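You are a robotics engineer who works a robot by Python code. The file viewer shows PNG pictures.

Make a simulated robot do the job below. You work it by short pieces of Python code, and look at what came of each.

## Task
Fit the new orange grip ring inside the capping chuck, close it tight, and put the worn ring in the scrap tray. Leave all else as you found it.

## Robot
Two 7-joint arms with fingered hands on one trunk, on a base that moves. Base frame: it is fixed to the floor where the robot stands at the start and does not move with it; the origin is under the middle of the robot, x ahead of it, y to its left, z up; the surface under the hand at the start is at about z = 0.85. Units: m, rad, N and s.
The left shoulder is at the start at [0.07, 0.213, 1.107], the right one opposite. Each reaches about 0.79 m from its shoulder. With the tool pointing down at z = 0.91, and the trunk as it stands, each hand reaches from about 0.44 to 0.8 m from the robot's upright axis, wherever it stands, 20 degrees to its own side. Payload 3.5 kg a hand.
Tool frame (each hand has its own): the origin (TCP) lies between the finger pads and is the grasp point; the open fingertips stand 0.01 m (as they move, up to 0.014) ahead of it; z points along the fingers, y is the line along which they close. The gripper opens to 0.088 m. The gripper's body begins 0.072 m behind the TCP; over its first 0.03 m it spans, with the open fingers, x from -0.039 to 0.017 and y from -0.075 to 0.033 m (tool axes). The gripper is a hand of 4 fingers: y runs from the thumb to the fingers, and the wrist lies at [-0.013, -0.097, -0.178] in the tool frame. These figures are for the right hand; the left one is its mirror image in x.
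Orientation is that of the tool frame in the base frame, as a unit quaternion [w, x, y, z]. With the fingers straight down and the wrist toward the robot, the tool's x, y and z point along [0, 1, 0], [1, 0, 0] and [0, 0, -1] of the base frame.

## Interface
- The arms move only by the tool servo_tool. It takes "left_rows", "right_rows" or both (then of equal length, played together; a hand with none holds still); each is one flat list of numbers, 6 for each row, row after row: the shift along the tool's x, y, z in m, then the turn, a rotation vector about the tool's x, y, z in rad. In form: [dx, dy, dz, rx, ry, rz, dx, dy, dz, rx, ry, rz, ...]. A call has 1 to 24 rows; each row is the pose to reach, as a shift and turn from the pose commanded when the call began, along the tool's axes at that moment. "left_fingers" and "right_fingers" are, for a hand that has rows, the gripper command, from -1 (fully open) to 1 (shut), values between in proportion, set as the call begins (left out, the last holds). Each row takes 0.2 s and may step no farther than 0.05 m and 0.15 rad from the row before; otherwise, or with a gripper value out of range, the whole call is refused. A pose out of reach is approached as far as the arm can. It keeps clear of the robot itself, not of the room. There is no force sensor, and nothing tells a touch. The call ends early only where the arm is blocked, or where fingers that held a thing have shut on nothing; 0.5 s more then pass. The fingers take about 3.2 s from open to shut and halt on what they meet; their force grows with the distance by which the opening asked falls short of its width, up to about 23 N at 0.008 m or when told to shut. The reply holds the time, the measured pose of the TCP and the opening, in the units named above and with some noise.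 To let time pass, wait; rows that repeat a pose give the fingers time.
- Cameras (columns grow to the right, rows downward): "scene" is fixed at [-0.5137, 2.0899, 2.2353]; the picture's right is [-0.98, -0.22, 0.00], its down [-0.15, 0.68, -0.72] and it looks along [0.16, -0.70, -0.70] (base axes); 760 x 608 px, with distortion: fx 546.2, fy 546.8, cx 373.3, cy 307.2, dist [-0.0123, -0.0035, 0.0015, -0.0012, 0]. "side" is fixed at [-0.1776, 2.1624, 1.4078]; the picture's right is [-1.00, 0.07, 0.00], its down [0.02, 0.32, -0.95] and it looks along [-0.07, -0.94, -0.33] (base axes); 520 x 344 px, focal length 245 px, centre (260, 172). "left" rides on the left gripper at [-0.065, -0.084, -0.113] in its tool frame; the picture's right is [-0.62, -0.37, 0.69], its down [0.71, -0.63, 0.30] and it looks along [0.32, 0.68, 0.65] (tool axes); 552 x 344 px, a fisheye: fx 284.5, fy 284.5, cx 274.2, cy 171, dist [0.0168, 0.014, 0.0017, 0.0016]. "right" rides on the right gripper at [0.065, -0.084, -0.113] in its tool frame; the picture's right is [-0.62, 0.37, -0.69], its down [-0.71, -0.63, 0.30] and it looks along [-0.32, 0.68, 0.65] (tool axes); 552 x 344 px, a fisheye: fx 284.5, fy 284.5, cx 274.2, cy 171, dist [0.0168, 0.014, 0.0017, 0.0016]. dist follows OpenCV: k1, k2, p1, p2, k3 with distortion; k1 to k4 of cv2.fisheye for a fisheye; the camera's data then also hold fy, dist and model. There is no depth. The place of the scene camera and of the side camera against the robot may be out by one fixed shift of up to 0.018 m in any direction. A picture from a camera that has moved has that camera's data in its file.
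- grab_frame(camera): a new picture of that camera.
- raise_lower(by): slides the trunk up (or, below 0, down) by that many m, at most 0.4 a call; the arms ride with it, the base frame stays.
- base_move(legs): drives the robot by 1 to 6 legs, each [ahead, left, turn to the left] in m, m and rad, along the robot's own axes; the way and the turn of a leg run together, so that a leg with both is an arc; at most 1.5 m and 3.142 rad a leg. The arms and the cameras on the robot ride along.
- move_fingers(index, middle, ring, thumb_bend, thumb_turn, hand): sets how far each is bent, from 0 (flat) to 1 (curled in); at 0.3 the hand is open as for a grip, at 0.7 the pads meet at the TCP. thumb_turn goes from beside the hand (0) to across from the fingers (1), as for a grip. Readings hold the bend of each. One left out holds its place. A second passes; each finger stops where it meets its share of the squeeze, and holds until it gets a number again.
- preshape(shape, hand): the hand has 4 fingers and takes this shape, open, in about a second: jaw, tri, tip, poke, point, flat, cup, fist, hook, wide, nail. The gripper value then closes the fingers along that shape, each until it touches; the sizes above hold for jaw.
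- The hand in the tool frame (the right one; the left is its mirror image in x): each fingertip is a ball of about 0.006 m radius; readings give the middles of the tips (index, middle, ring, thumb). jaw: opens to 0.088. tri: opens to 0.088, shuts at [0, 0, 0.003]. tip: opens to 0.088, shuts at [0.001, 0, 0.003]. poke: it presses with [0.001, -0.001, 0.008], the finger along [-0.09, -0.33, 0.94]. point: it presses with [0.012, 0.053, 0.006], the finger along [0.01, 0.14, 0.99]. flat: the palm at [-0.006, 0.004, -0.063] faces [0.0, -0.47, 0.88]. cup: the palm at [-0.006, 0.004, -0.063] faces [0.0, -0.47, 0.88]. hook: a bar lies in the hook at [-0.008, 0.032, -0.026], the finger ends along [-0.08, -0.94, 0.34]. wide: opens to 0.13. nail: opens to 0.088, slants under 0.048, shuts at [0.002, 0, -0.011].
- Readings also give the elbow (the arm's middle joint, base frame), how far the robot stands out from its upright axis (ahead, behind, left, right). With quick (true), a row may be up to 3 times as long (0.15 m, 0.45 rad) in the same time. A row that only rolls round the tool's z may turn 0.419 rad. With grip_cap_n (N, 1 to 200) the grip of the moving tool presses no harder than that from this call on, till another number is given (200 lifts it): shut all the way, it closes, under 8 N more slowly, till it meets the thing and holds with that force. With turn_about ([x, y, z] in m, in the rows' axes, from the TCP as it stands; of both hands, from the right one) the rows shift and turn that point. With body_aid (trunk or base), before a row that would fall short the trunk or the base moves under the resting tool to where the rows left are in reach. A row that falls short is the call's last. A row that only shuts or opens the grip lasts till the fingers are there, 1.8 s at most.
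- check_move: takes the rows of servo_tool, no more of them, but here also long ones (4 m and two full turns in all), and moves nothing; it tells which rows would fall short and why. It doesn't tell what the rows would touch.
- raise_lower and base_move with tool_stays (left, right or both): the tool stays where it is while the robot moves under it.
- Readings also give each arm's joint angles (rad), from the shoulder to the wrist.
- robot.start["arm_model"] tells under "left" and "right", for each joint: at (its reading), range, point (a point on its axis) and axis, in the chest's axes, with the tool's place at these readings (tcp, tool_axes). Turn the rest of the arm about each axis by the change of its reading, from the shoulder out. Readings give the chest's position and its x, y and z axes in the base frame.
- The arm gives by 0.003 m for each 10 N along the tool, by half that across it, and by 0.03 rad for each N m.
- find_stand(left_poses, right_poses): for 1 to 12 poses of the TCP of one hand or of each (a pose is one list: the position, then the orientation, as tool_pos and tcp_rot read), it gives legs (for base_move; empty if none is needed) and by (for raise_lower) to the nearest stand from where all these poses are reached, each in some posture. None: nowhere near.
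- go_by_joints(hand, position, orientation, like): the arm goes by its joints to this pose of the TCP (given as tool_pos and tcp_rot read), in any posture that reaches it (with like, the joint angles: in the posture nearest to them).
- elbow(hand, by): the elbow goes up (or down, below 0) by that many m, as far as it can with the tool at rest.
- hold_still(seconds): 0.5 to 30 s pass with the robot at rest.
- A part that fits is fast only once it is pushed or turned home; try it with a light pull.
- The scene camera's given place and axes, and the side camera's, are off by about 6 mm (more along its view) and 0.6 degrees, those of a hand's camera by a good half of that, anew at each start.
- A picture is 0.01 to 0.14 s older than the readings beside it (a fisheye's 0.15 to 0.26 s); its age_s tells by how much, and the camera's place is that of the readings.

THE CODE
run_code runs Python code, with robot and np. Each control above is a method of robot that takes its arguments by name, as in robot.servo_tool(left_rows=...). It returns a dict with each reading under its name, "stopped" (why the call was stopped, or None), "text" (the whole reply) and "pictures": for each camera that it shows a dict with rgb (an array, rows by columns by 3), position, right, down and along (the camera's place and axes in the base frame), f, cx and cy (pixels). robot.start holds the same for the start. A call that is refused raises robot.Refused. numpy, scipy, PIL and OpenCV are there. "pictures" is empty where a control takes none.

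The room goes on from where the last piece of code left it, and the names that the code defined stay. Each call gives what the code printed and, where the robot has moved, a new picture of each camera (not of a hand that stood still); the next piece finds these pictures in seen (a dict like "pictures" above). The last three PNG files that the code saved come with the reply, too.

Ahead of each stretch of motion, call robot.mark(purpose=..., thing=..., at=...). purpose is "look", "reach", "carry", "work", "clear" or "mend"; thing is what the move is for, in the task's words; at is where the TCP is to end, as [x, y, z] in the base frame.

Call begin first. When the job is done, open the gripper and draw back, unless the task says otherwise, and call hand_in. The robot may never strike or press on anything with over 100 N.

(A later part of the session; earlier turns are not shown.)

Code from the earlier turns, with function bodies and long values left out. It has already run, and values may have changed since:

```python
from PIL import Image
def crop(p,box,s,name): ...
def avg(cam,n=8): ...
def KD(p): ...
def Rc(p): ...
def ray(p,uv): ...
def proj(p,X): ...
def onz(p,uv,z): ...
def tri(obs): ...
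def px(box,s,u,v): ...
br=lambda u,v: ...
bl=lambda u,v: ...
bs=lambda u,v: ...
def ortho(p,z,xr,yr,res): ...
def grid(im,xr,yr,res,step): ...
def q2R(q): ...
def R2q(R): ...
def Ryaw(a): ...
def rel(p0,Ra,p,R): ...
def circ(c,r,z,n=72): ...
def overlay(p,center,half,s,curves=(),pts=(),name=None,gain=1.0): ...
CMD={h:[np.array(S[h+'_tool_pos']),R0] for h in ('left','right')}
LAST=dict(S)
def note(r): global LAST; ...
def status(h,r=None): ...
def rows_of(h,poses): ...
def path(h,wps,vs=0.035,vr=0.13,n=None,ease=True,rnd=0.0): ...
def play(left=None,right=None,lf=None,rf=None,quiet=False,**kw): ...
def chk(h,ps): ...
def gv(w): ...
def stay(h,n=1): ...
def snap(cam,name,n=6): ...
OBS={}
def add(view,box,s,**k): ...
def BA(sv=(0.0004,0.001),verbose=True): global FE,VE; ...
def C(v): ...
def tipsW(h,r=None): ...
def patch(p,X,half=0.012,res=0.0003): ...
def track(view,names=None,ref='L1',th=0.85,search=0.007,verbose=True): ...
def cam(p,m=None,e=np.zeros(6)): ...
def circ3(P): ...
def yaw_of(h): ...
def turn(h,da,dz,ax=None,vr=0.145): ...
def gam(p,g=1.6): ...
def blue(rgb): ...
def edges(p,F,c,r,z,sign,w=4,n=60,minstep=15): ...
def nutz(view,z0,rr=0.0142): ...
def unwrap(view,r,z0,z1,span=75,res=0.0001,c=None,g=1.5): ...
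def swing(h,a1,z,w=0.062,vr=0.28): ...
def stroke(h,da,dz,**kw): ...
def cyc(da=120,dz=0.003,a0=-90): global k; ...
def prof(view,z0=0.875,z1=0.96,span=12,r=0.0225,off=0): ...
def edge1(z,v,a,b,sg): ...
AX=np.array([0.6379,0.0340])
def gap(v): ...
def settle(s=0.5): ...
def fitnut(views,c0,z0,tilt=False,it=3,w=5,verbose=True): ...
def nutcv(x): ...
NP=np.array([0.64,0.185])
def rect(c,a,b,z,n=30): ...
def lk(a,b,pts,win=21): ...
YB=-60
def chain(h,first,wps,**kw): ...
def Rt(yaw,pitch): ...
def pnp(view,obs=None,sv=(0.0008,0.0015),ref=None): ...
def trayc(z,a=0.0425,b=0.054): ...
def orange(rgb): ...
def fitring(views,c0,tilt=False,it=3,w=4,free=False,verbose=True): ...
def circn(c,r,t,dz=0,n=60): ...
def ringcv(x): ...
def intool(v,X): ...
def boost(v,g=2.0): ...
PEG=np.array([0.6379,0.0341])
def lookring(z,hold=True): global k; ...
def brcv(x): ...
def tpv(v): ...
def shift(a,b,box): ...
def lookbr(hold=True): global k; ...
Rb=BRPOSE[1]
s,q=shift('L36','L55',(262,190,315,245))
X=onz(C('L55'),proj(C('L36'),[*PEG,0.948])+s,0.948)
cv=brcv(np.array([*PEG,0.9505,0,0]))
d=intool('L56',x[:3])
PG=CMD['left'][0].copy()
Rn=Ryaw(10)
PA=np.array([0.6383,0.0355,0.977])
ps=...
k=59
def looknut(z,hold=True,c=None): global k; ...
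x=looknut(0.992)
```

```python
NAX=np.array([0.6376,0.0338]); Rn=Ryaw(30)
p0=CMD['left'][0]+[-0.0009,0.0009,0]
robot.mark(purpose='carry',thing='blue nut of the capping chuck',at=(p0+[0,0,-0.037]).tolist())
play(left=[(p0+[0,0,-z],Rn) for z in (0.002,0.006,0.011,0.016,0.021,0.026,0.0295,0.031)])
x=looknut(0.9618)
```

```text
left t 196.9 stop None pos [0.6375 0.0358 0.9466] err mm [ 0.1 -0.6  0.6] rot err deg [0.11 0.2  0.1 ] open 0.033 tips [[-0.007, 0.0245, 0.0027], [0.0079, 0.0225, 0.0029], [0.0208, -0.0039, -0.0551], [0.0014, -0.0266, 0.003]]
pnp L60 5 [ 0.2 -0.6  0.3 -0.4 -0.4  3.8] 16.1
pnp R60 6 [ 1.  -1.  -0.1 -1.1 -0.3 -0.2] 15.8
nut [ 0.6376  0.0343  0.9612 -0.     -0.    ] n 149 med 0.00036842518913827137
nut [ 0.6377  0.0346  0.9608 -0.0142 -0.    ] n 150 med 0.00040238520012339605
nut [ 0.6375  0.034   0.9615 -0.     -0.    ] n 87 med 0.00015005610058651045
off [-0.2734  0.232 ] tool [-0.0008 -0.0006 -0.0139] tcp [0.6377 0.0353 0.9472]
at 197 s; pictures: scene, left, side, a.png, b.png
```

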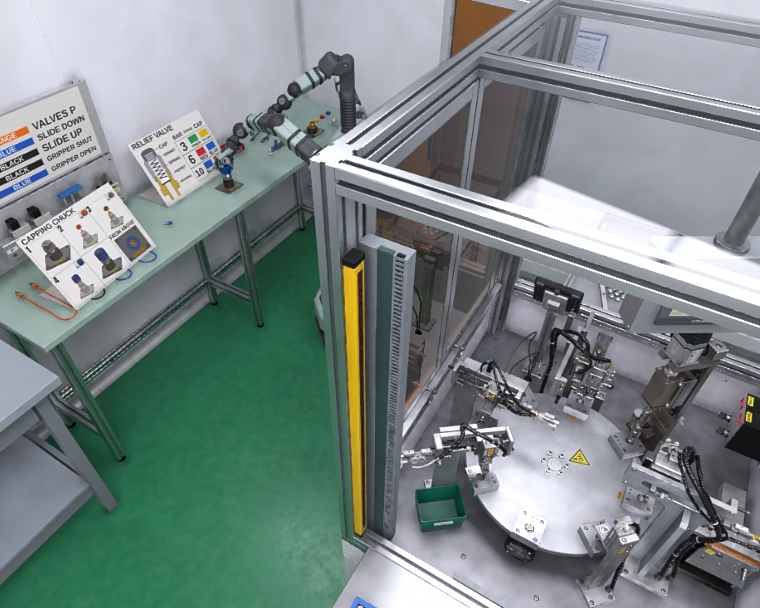

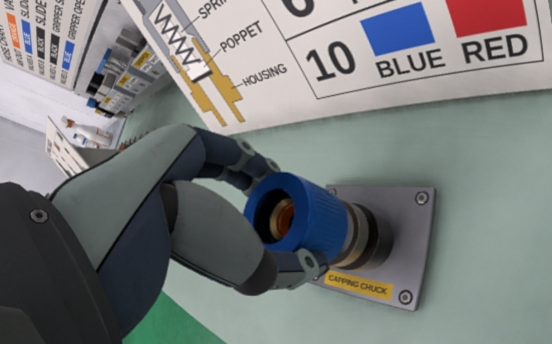

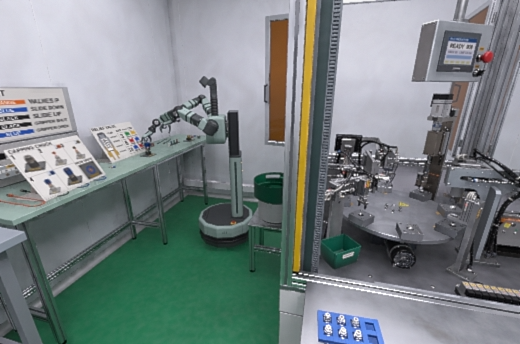

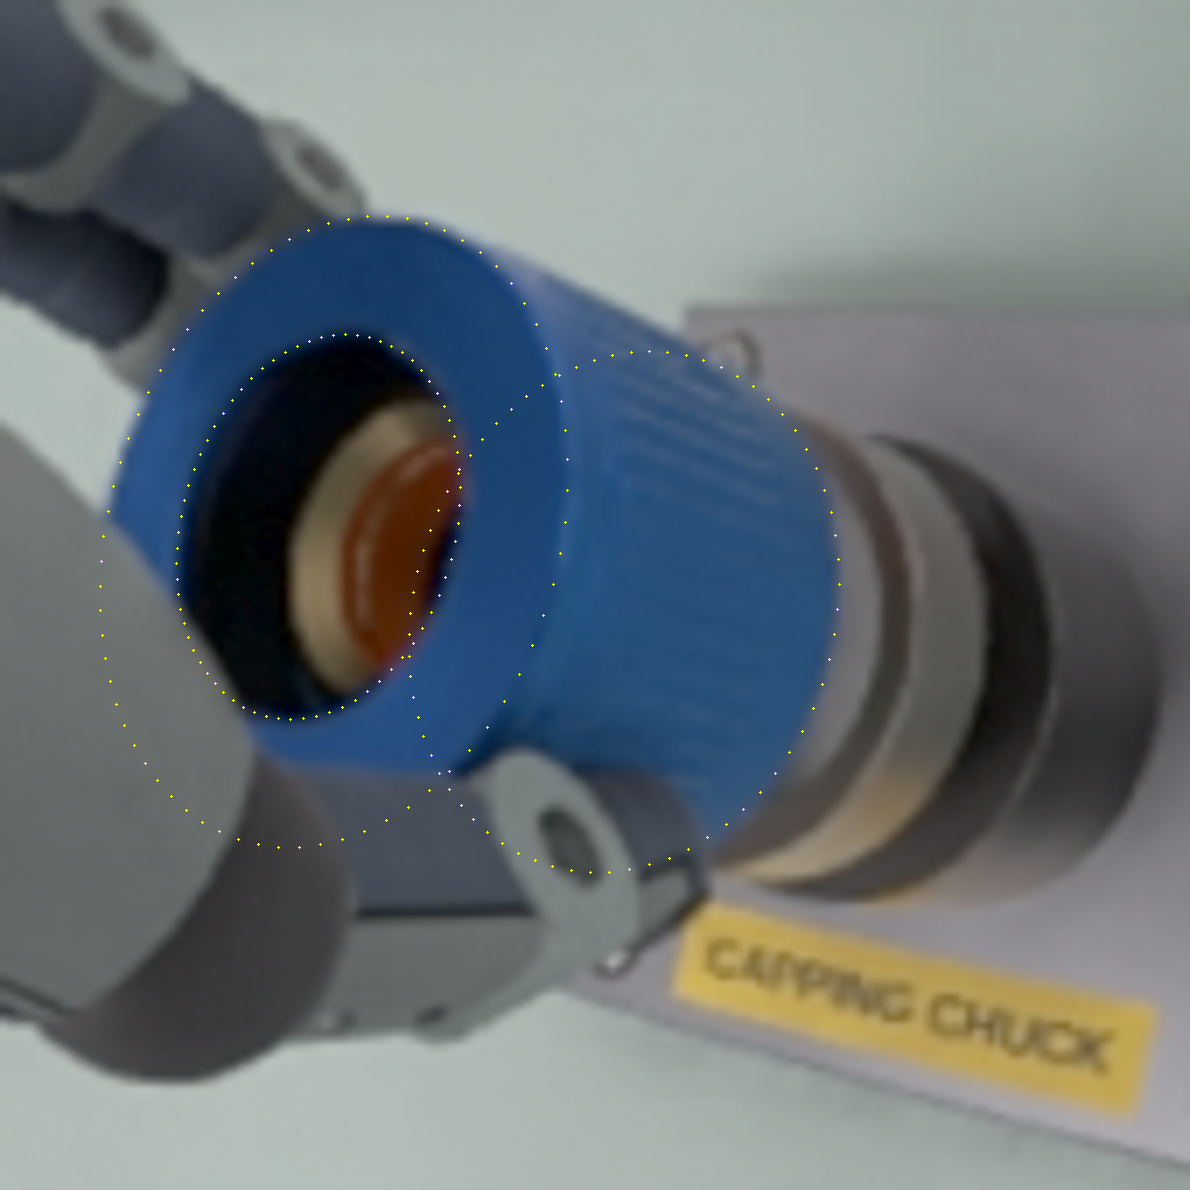

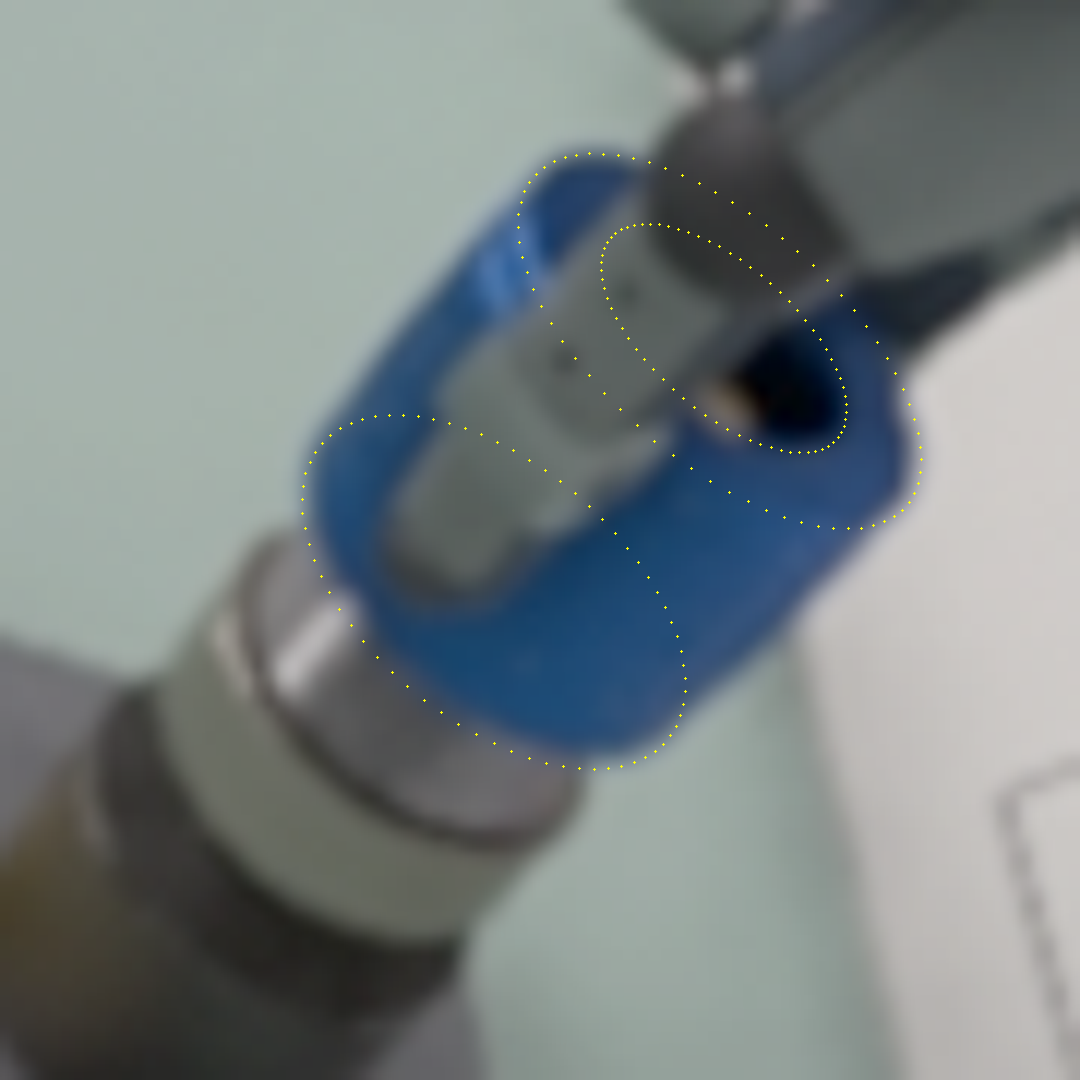

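```python
p0=CMD['left'][0]+[0,-0.0003,0]
play(left=[(p0+[0,0,-z],Rn) for z in (0.0015,0.0032,0.0046,0.0058,0.0066)])
x=looknut(0.9565)
```

```text
left t 198.5 stop None pos [0.6384 0.0362 0.9402] err mm [1.  0.1 0.8] rot err deg [0.21 0.14 0.25] open 0.0331 tips [[-0.0066, 0.0238, 0.0029], [0.007, 0.0233, 0.0032], [0.0208, -0.0039, -0.0551], [-0.0004, -0.0268, 0.0016]]
pnp L61 5 [-0.1 -0.6  0.7 -0.4 -0.3  3.2] 14.4
pnp R61 5 [ 1.  -1.2 -0.1 -1.1 -0.4 -0.4] 16.1
nut [ 0.638   0.0343  0.9556 -0.      0.    ] n 153 med 0.0003508901269457
nut [ 0.638   0.0346  0.9553 -0.008   0.008 ] n 152 med 0.00036835476956791763
nut [ 0.6379  0.0342  0.9557 -0.      0.    ] n 88 med 0.00016741744407480254
off [0.0505 0.2361] tool [-0.0008 -0.0009 -0.0146] tcp [0.6383 0.0356 0.9409]
at 199 s; pictures: scene, left, side, a.png, b.png
```

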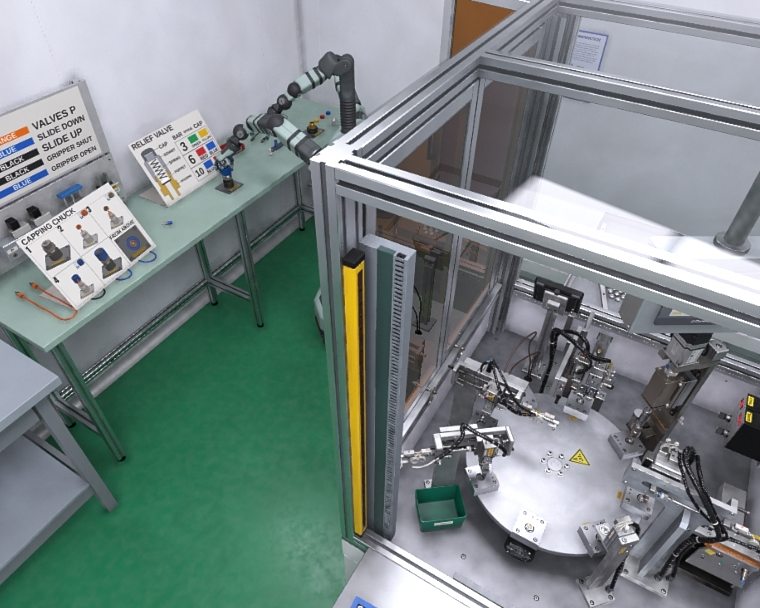

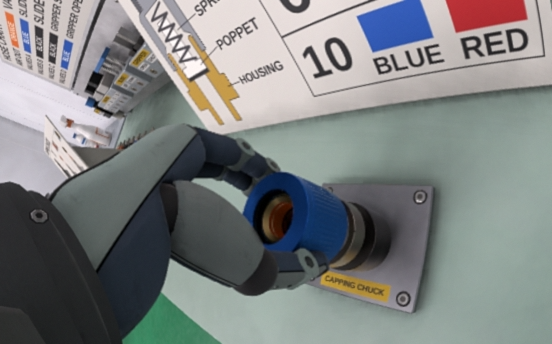

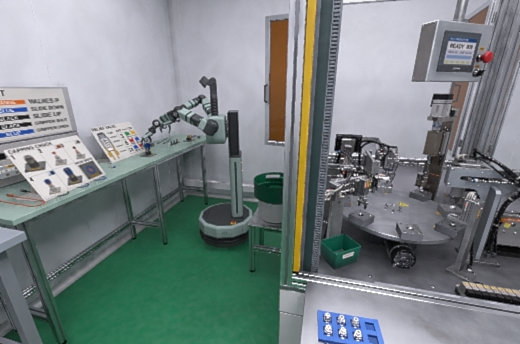

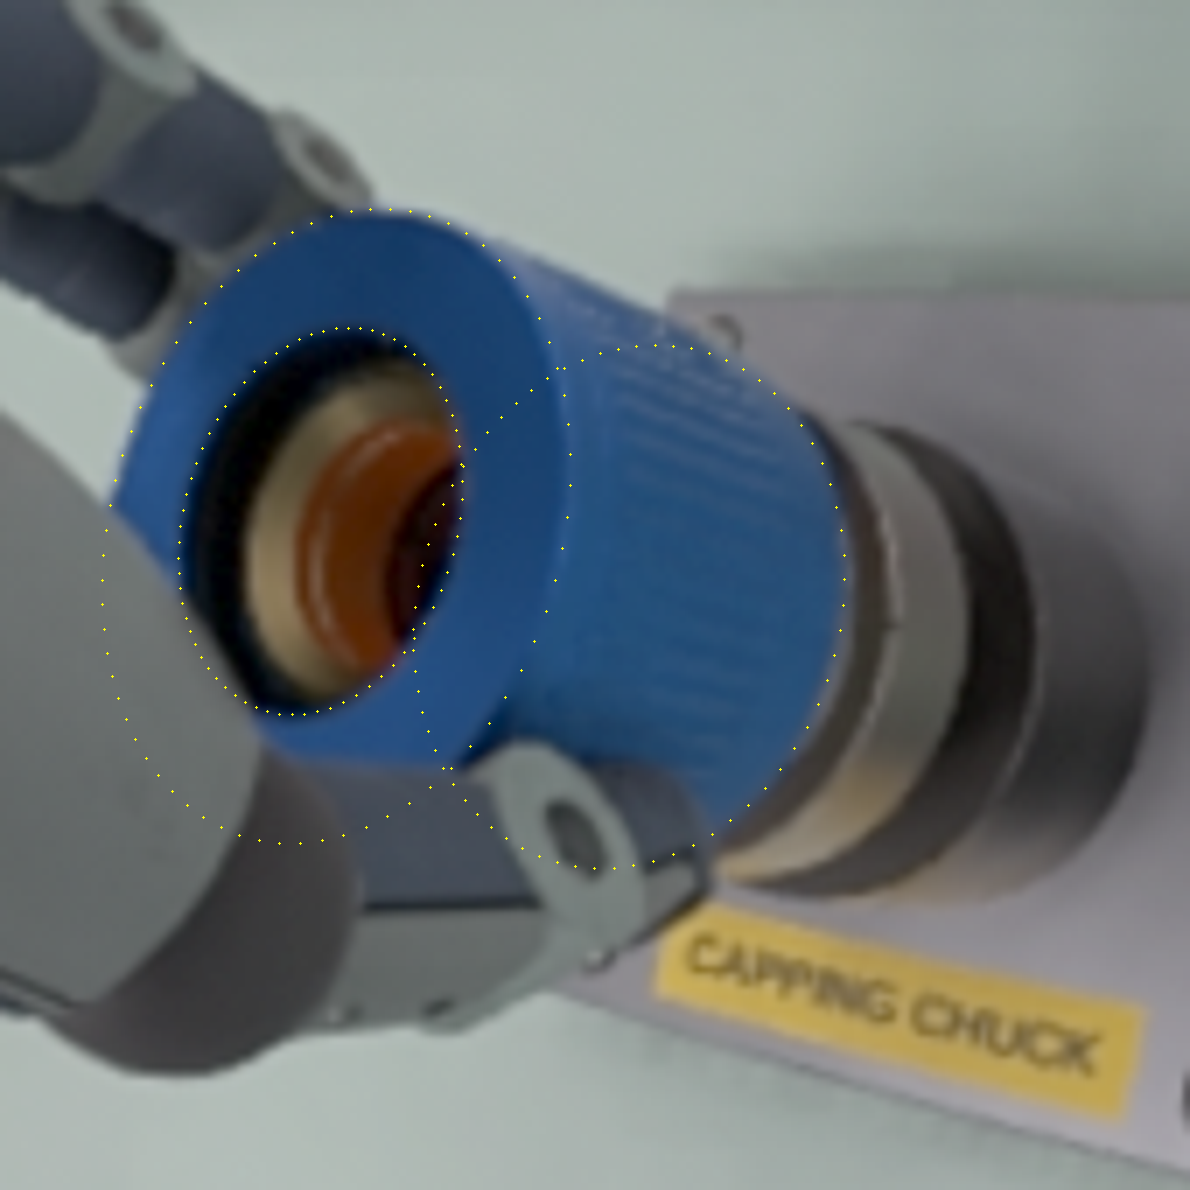

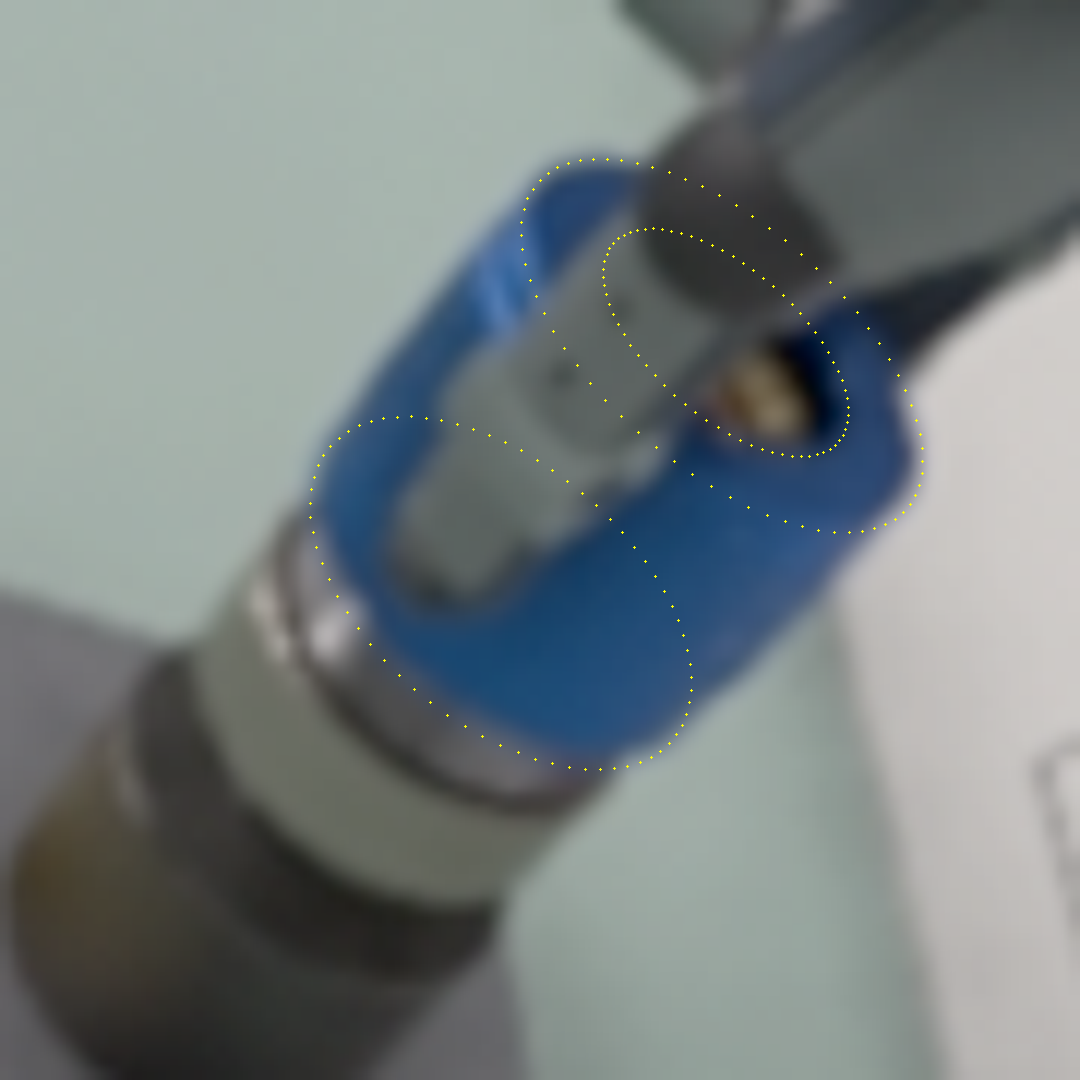

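```python
ps=turn('left',-120,-0.0014,ax=np.array([0.6377,0.0345]))
robot.mark(purpose='work',thing='blue nut of the capping chuck',at=ps[-1][0].tolist())
play(left=ps)
x=looknut(0.955); gap('L%d'%(k-1)); gap('R%d'%(k-1)); gap('R61'); gap('L61')
for v in ('L3','L22','L26'): gap(v)
```

```text
left t 202.5 stop None pos [0.6383 0.0335 0.9411] err mm [-0.9 -0.5  3.1] rot err deg [ 0.   -0.11 -0.23] open 0.0337 tips [[-0.0063, 0.0244, 0.0037], [0.0086, 0.0237, 0.0033], [0.0208, -0.0039, -0.0551], [-0.0004, -0.0268, 0.0016]]
pnp L62 7 [ 0.8 -0.2 -0.5 -0.1 -0.   1.2] 5.2
pnp R62 5 [ 1.1 -1.1 -0.1 -1.  -0.4 -0.6] 11.2
nut [0.6381 0.0344 0.9555 0.     0.    ] n 189 med 0.00041425323208326044
nut [0.6381 0.0345 0.9556 0.0015 0.0063] n 190 med 0.00044809769789508694
nut [0.6383 0.034  0.955  0.     0.    ] n 88 med 0.0002115857933455154
off [0.1861 0.331 ] tool [-0.001  -0.0011 -0.0151] tcp [0.6391 0.0333 0.9405]
L62 band low 0.8977; band top +14.34; blue starts +21.53; tops [57.67 58.17 57.27]
R62 band low 0.8967; band top +13.66; blue starts +23.25; tops [59.15 58.65 59.35]
R61 band low 0.8967; band top +13.59; blue starts +23.75; tops [59.56 59.06 59.76]
L61 band low 0.8978; band top +14.25; blue starts +21.83; tops [58.11 58.51 57.61]
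L3 band low 0.8978; band top +14.25; blue starts +15.64; tops [52.52 52.82 51.62]
L22 band low 0.8977; band top +14.21; blue starts +20.54; tops [56.73 57.23 56.33]
L26 band low 0.8981; band top +14.37; blue starts +21.52; tops [57.9 58.  57.3]
at 203 s; pictures: scene, left, side, a.png, b.png
```

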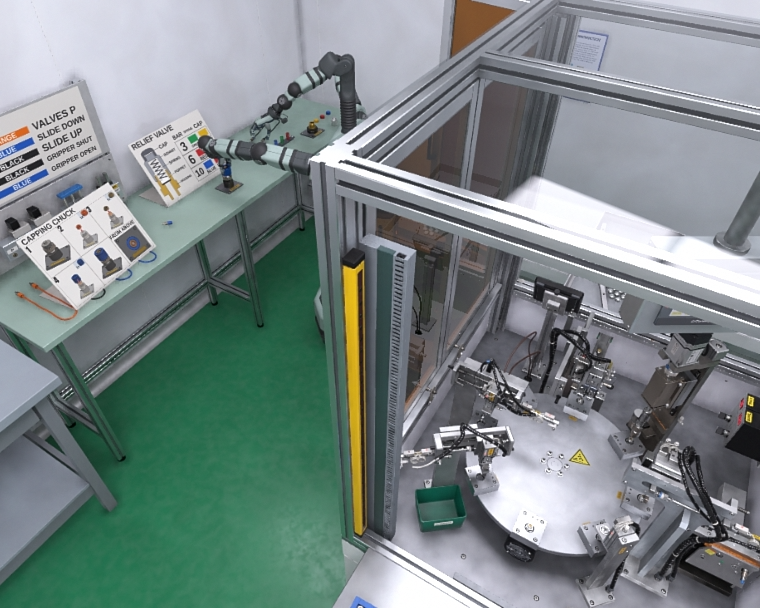

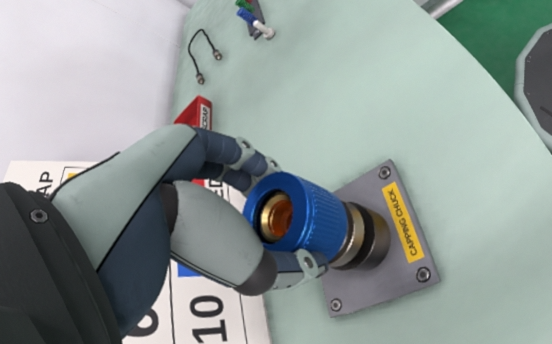

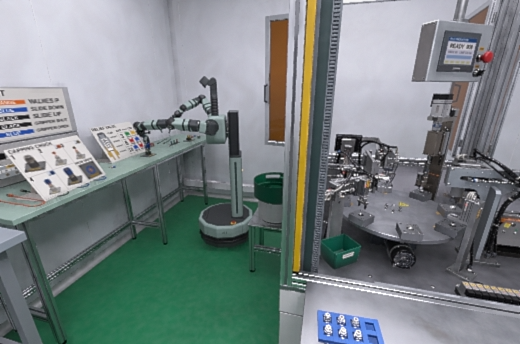

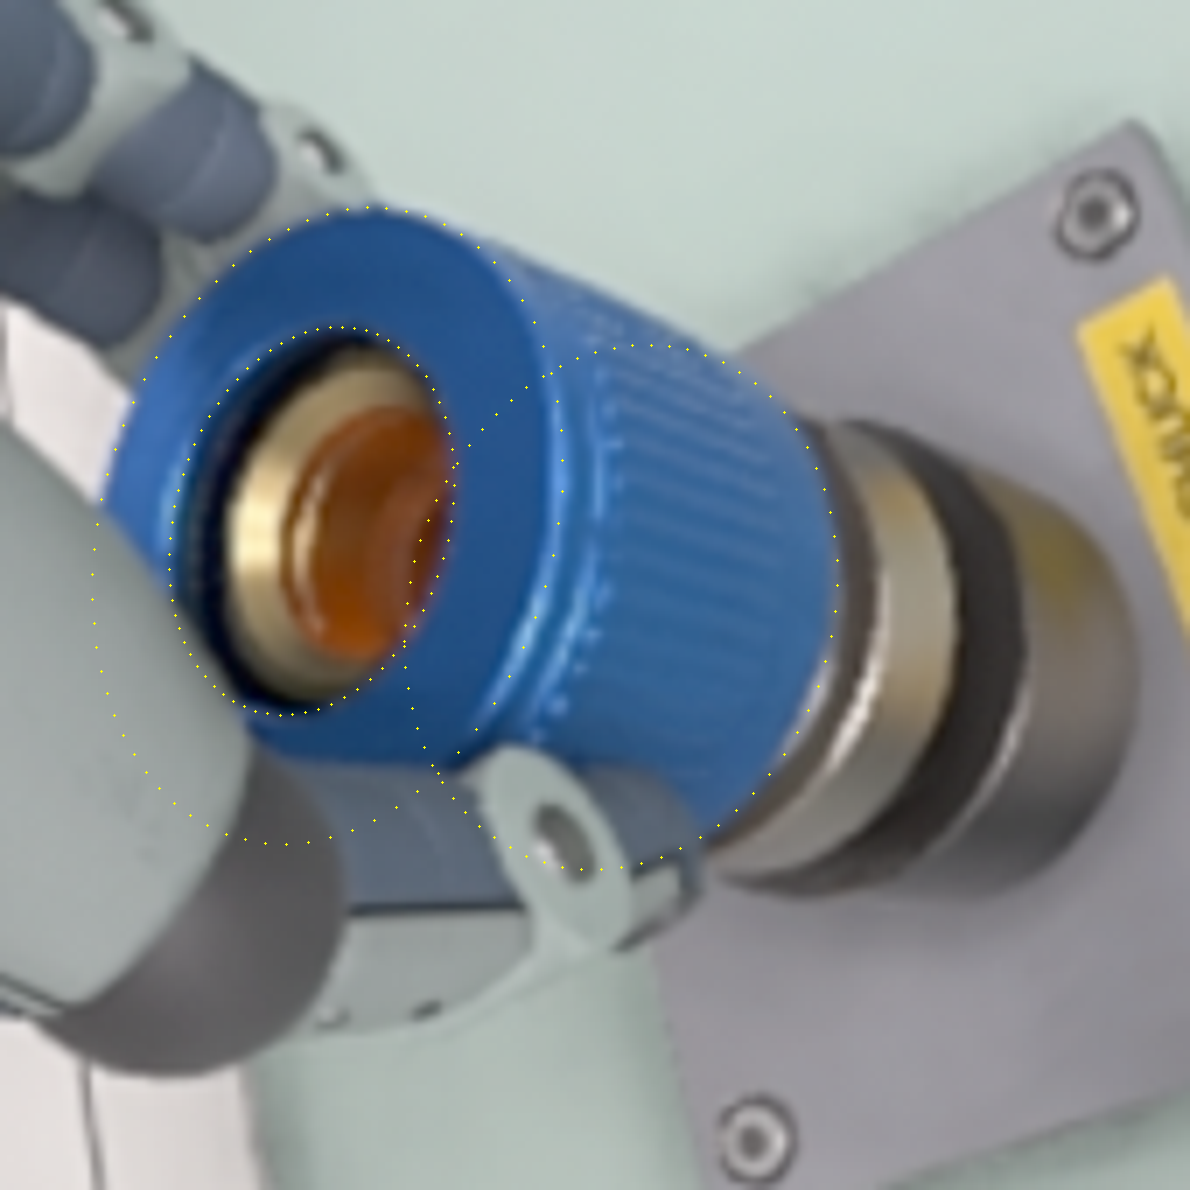

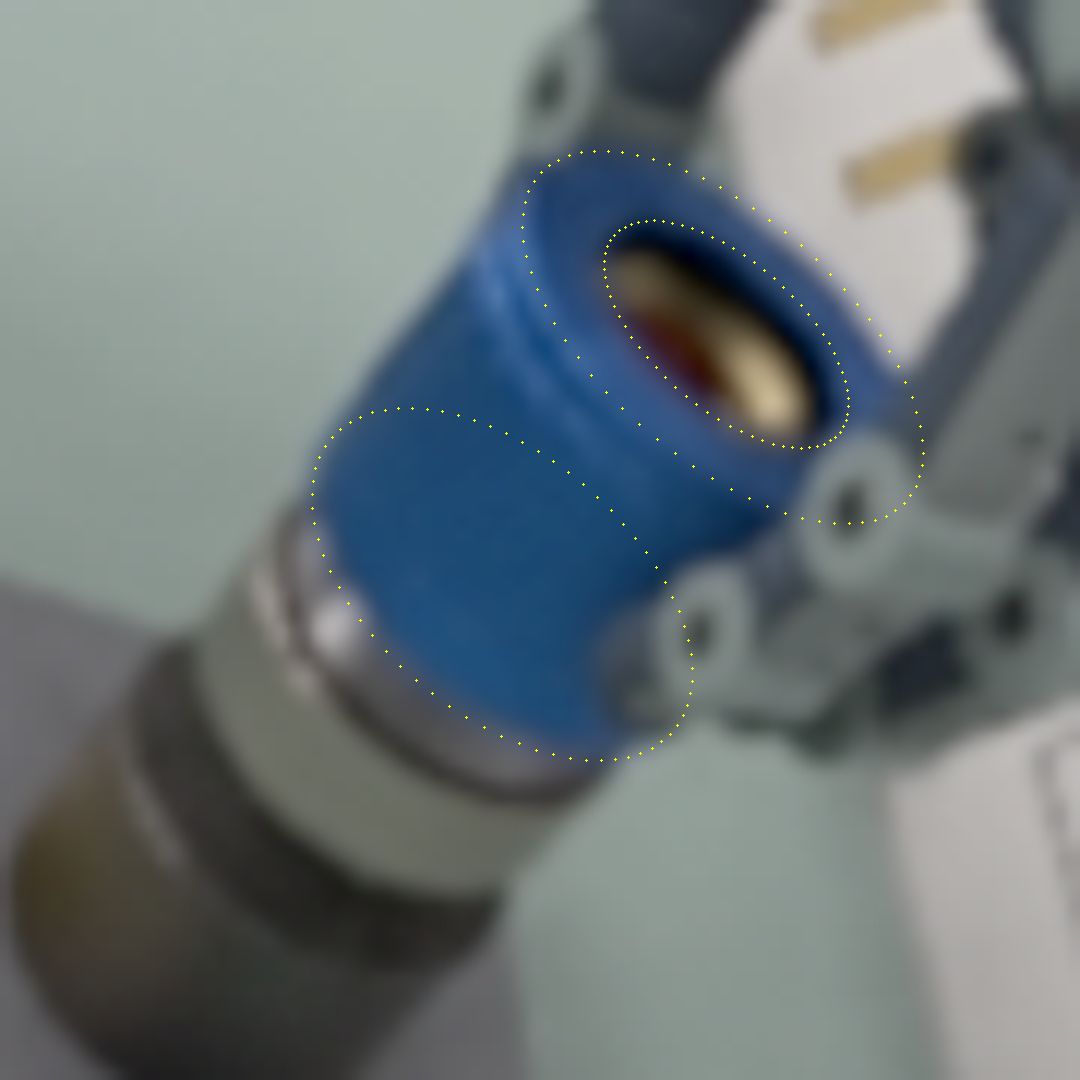

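```python
AX=np.array([0.6379,0.0340]); TAX=np.array([0.6376,0.0346]); NT=1
def tight(zn,da=-120):
    global k,NT
    z=zn-0.0155
    robot.mark(purpose='reach',thing='blue nut of the capping chuck',at=[*TAX,z])
    play(left=stay('left')+path('left',[([*TAX,z],Ryaw(30))],vr=0.28),lf=gv(0.062),quiet=True)
    play(left=stay('left'),lf=1,quiet=True)
    snap('left','Lg%d'%k)
    ps=turn('left',da,-0.0008,ax=TAX)
    robot.mark(purpose='work',thing='blue nut of the capping chuck',at=ps[-1][0].tolist())
    r=play(left=ps); NT+=1
    a,b='L%d'%k,'R%d'%k; k+=1
    snap('left',a);snap('right',b); pnp(a);pnp(b,ref='R1')
    g=gap(a); g2=gap(b)
    return r,g,g2
zn=0.9555; g0=21.53+23.25
for i in range(5):
    r,g,g2=tight(zn); zn-=0.0005; print(NT,(g+g2-g0)/2)
    if r['stopped'] or g+g2>g0-0.2: break
    g0=g+g2
Image.fromarray(np.hstack([unwrap(v,0.0225,0.885,0.96) for v in ('L3','L%d'%(k-1))])).save('a.png')
```

```text
left t 211.9 stop None pos [0.6393 0.0345 0.9391] err mm [ 1.7 -0.1 -0.1] rot err deg [-0.    0.11 -0.  ] open 0.0336 tips [[-0.0077, 0.025, 0.0025], [0.0079, 0.0252, 0.003], [0.0207, -0.004, -0.0548], [-0.0016, -0.0263, 0.0025]]
pnp L63 7 [-0.7 -0.2  1.  -0.2  0.5  0.8] 6.1
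pnp R63 5 [ 1.2 -1.4 -0.2 -1.3 -0.4 -0.5] 13.6
L63 band low 0.8977; band top +14.34; blue starts +20.88; tops [57.27 57.57 56.67]
R63 band low 0.8967; band top +13.70; blue starts +22.53; tops [58.76 58.36 58.76]
2 -0.6853409248256739
left t 221.0 stop None pos [0.638  0.0322 0.9397] err mm [ 0.4 -2.4  1. ] rot err deg [0.11 0.23 0.11] open 0.0359 tips [[-0.0066, 0.0246, 0.0023], [0.0072, 0.0242, 0.0028], [0.0212, -0.0042, -0.0557], [-0.0012, -0.0263, 0.0035]]
pnp L64 7 [ 1.   0.9  0.1 -0.   0.2  2. ] 9.3
pnp R64 6 [ 1.2 -1.2  0.1 -1.  -0.5 -0.2] 14.5
L64 band low 0.8980; band top +14.31; blue starts +20.38; tops [56.64 57.04 56.04]
R64 band low 0.8970; band top +13.63; blue starts +21.74; tops [58.33 57.63 58.23]
3 -0.6483676052082004
left t 230.4 stop None pos [0.6373 0.0346 0.9395] err mm [-0.3  0.   1.3] rot err deg [0.23 0.11 0.11] open 0.0346 tips [[-0.0083, 0.0265, 0.0026], [0.0065, 0.0248, 0.0029], [0.021, -0.0028, -0.0555], [-0.0008, -0.0264, 0.0036]]
pnp L65 4 [ 0.4 -0.7 -0.3 -0.5 -0.1  2.4] 24.2
pnp R65 6 [ 1.1 -1.2  0.  -1.  -0.4 -0.1] 17.1
L65 band low 0.8979; band top +14.41; blue starts +19.80; tops [56.16 57.06 55.56]
R65 band low 0.8968; band top +13.62; blue starts +21.83; tops [57.93 57.43 58.03]
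4 -0.24163397143039944
left t 239.4 stop None pos [0.6387 0.0345 0.9394] err mm [ 1.1 -0.1  1.7] rot err deg [ 0.23  0.   -0.23] open 0.0341 tips [[-0.0078, 0.0245, 0.0032], [0.0069, 0.0255, 0.003], [0.0209, -0.0038, -0.0551], [0.0004, -0.0271, 0.0037]]
pnp L66 7 [-0.5 -0.9 -0.6 -0.6  0.7  7.5] 24.9
pnp R66 5 [ 0.4  0.1  0.3 -0.1 -0.2  0.2] 10.8
L66 band low 0.8979; band top +14.34; blue starts +19.30; tops [55.8 56.3 55.1]
R66 band low 0.8966; band top +13.67; blue starts +21.33; tops [57.11 56.61 57.51]
5 -0.49806031535615247
left t 248.7 stop None pos [0.6374 0.0331 0.9375] err mm [-0.2 -1.5  0.3] rot err deg [-0.    0.11 -0.23] open 0.0341 tips [[-0.0082, 0.0252, 0.0031], [0.0078, 0.0255, 0.003], [0.0209, -0.0041, -0.0549], [0.0003, -0.0268, 0.0034]]
pnp L67 7 [ 0.2  0.7  0.4 -0.1  0.4  3.3] 12.6
pnp R67 6 [ 1.6 -1.1  0.4 -0.5 -0.7 -0.4] 14.5
L67 band low 0.8974; band top +14.36; blue starts +18.60; tops [55.06 55.76 54.36]
R67 band low 0.8968; band top +13.59; blue starts +20.89; tops [56.77 56.07 56.87]
6 -0.5731267078629685
at 249 s; pictures: scene, side, a.png
```

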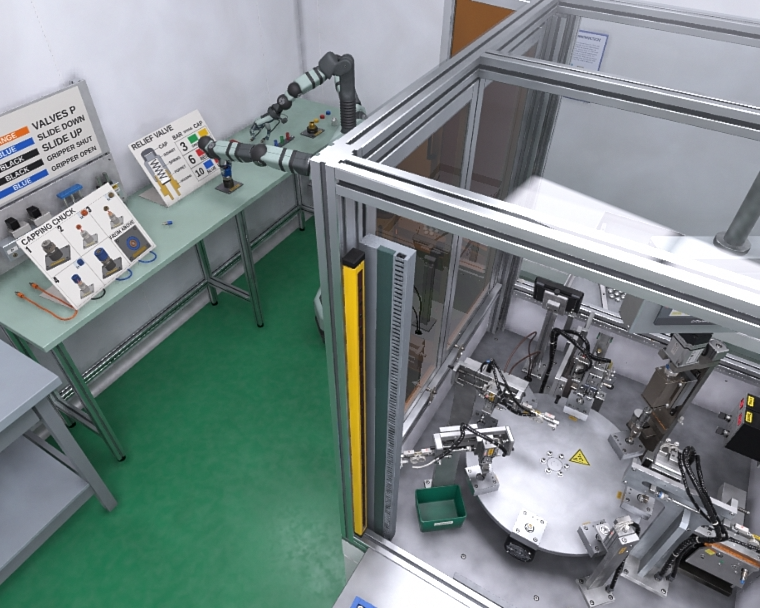

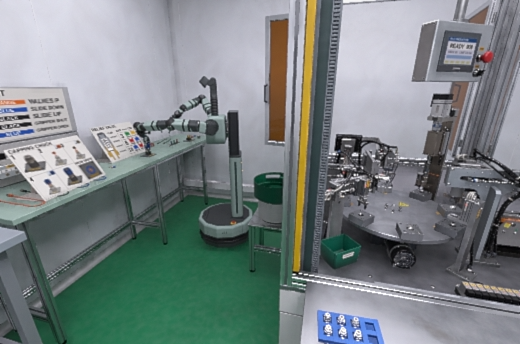

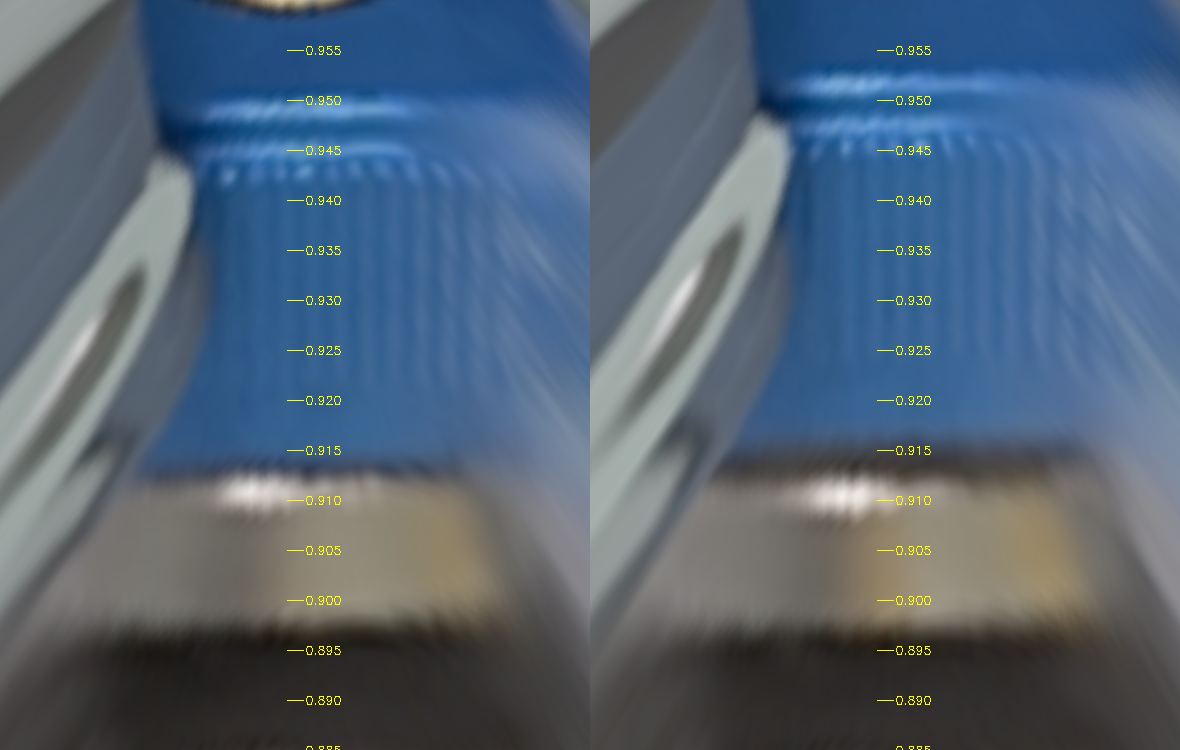

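```python
def lag(): return (q2R(LAST['left_tcp_rot'])*CMD['left'][1].inv()).as_rotvec(degrees=True)[2]
for i in range(5):
    r,g,g2=tight(zn); zn-=0.0005; print(NT,(g+g2-g0)/2,lag())
    if r['stopped'] or g+g2>g0 or abs(lag())>0.7: break
    g0=g+g2
Image.fromarray(np.hstack([unwrap(v,0.0225,0.885,0.96) for v in ('L3','L%d'%(k-1))])).save('a.png')
```

```text
left t 258.0 stop None pos [0.6389 0.0332 0.9371] err mm [ 1.3 -1.4  0.4] rot err deg [0.11 0.11 0.11] open 0.0335 tips [[-0.0079, 0.0247, 0.0032], [0.0075, 0.0246, 0.0023], [0.0205, -0.0028, -0.0565], [-0.0005, -0.0264, 0.0031]]
pnp L68 7 [-0.2  0.1  0.4 -0.4  0.7  8.6] 26.0
pnp R68 6 [ 1.4 -0.6  0.4 -0.5 -0.6 -0.2] 15.1
L68 band low 0.8978; band top +14.32; blue starts +18.12; tops [54.53 55.13 53.93]
R68 band low 0.8967; band top +13.59; blue starts +20.02; tops [56.18 55.78 56.28]
7 -0.673318910577315 0.11459144443478009
left t 267.2 stop None pos [0.6375 0.0349 0.9378] err mm [-0.1  0.3  1.6] rot err deg [-0.11  0.23  0.11] open 0.0348 tips [[-0.0074, 0.0246, 0.0032], [0.0081, 0.0253, 0.0031], [0.0215, -0.0042, -0.0547], [0.0006, -0.0264, 0.0029]]
pnp L69 3 [-1.1 -1.4  0.2 -0.3  0.3  0.5] 11.2
pnp R69 5 [ 1.3 -0.7  0.2 -0.6 -0.6 -0.6] 11.5
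L69 band low 0.8974; band top +14.59; blue starts +17.69; tops [54.51 55.91 53.61]
R69 band low 0.8967; band top +13.52; blue starts +19.78; tops [55.77 55.27 55.77]
8 -0.3363946019155897 0.11459132984383982
left t 276.3 stop None pos [0.6377 0.0335 0.936 ] err mm [ 0.1 -1.1  0.3] rot err deg [ 0.11  0.11 -0.23] open 0.0346 tips [[-0.0079, 0.0254, 0.0031], [0.0077, 0.0236, 0.0034], [0.0212, -0.003, -0.056], [-0.0007, -0.0268, 0.003]]
pnp L70 7 [ 0.4 -0.2  0.4 -0.3  0.4  3.3] 11.8
pnp R70 6 [ 1.1 -0.6  0.3 -0.5 -0.5 -0.1] 11.9
L70 band low 0.8978; band top +14.33; blue starts +17.12; tops [53.21 54.21 52.81]
R70 band low 0.8967; band top +13.55; blue starts +18.90; tops [54.86 54.76 55.06]
9 -0.7232841931266201 -0.22918265968777504
left t 285.3 stop None pos [0.6391 0.0326 0.9362] err mm [ 1.5 -2.   1. ] rot err deg [0.11 0.   0.11] open 0.0338 tips [[-0.0069, 0.0255, 0.0026], [0.0074, 0.0241, 0.0043], [0.0212, -0.0038, -0.0552], [-0.0012, -0.0274, 0.0022]]
pnp L71 6 [-0.6  0.5 -0.1 -0.6  0.4 10.7] 38.4
pnp R71 5 [ 1.2 -0.4  0.4 -0.3 -0.6 -0.5] 11.3
L71 band low 0.8981; band top +14.38; blue starts +16.53; tops [52.85 53.45 52.25]
R71 band low 0.8967; band top +13.54; blue starts +18.57; tops [53.93 54.43 54.53]
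10 -0.46282587547802123 0.11459148263185184
left t 294.3 stop None pos [0.639  0.0345 0.9349] err mm [ 1.4 -0.1  0.2] rot err deg [ 0.23  0.23 -0.  ] open 0.0345 tips [[-0.0082, 0.0247, 0.0033], [0.0082, 0.0249, 0.0026], [0.0213, -0.0037, -0.0553], [-0.0009, -0.0258, 0.0021]]
pnp L72 7 [-0.9 -0.4  0.5 -0.4  0.5  1.5] 7.2
pnp R72 5 [ 1.5 -1.1  0.2 -0.8 -0.6 -0.5] 15.4
L72 band low 0.8982; band top +14.36; blue starts +16.20; tops [52.9 52.9 52.1]
R72 band low 0.8967; band top +13.59; blue starts +17.63; tops [53.61 53.91 53.91]
11 -0.6332701106189766 -3.180546200025078e-14
at 294 s; pictures: scene, side, a.png
```

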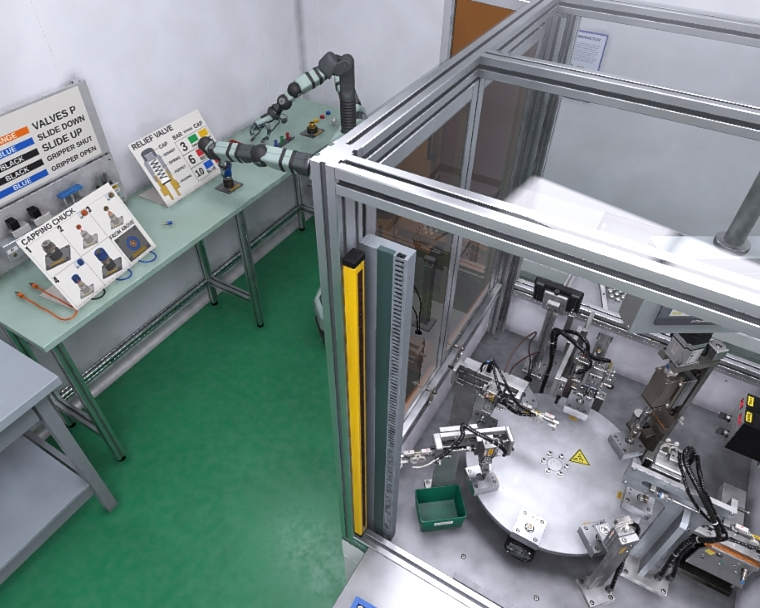

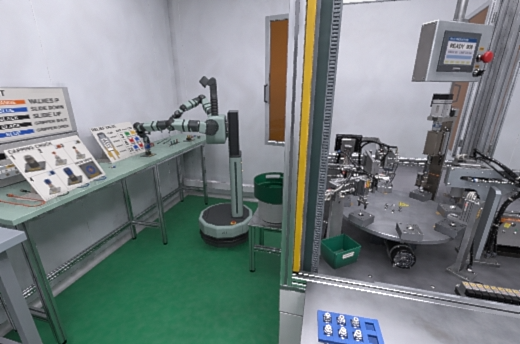

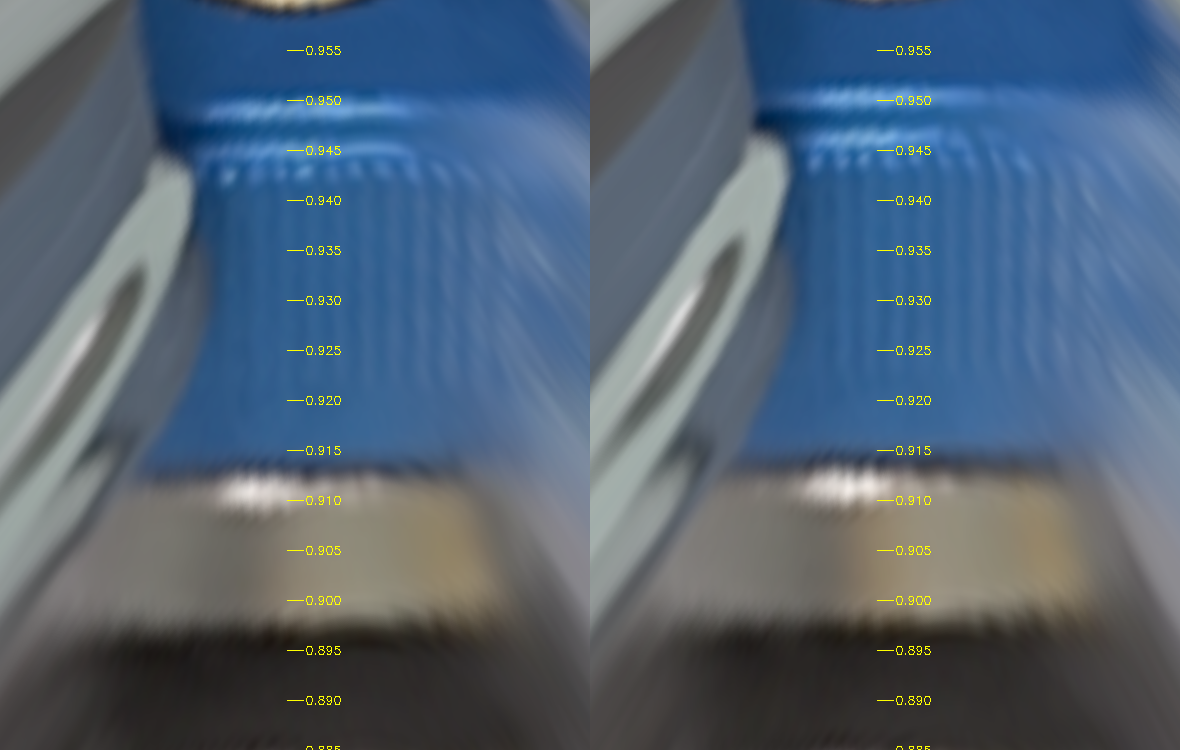

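```python
g0=g+g2
r,g,g2=tight(zn); print(NT,(g+g2-g0)/2,lag()); print(r['text'])
Image.fromarray(np.hstack([unwrap(v,0.0225,0.885,0.96) for v in ('L3','L%d'%(k-1))])).save('a.png')
Image.fromarray(np.hstack([overlay(C(v),[*AX,0.935],60,6,gain=1.3)[0] for v in ('L3','L%d'%(k-1))])).save('b.png')
```

```text
left t 303.3 stop None pos [0.6389 0.0332 0.9343] err mm [ 1.3 -1.4  0.1] rot err deg [0.23 0.   0.23] open 0.035 tips [[-0.0071, 0.0257, 0.0028], [0.0094, 0.0236, 0.0027], [0.0206, -0.0041, -0.0558], [-0.0049, -0.0266, 0.0025]]
pnp L73 7 [ 0.1  0.7  0.5 -0.3  0.5  5.2] 17.2
pnp R73 6 [ 0.4 -1.1 -0.5 -1.6  0.1  0.2] 17.0
L73 band low 0.8978; band top +14.25; blue starts +15.49; tops [52.45 52.65 51.55]
R73 band low 0.8969; band top +13.70; blue starts +17.31; tops [53.76 53.86 53.36]
12 -0.5148152369977019 0.2291825069002496
t: 303.3
left_tool_pos: [0.6389, 0.0332, 0.9343]
left_tcp_rot: [-0.002, 1.0, 0.002, 0.0]
left_opening: 0.035
left_shape: tri
left_bend: [0.53, 0.54, 1.0, 0.55, 0.97]
left_fingertips: [[-0.0071, 0.0257, 0.0028], [0.0094, 0.0236, 0.0027], [0.0206, -0.0041, -0.0558], [-0.0049, -0.0266, 0.0025]]
left_joint angles: [1.738, 0.003, 0.538, 0.417, -0.377, -1.267, -1.127]
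left_elbow: [0.3649, 0.2015, 1.1329]
right_tool_pos: [0.5326, -0.1604, 1.0212]
right_tcp_rot: [0.056, 0.537, 0.837, 0.089]
right_opening: 0.0509
right_shape: tri
right_bend: [0.47, 0.47, 0.95, 0.47, 0.99]
right_fingertips: [[0.0078, 0.0304, 0.0041], [-0.0083, 0.0314, 0.0027], [-0.021, -0.0058, -0.0466], [-0.0002, -0.0315, 0.0025]]
right_joint angles: [2.616, 0.693, 0.585, 2.056, 0.438, 0.054, -0.712]
right_elbow: [0.2098, -0.3878, 1.2991]
left joints allow a turn about the tool's z of: [0.0, -1.92]
trunk travel left (down, up): [-0.67, 0.17]
robot x, y, heading: [0.0011, -0.0015, -0.002]
stands out: [0.699, 0.265, 0.274, 0.467]
chest position: [0.0037, -0.0016, 1.1078]
chest axes: [[1.0, 0.0, -0.0029], [0.0, 1.0, 0.0011], [0.0029, -0.0011, 1.0]]
at 303 s; pictures: scene, side, a.png, b.png
```

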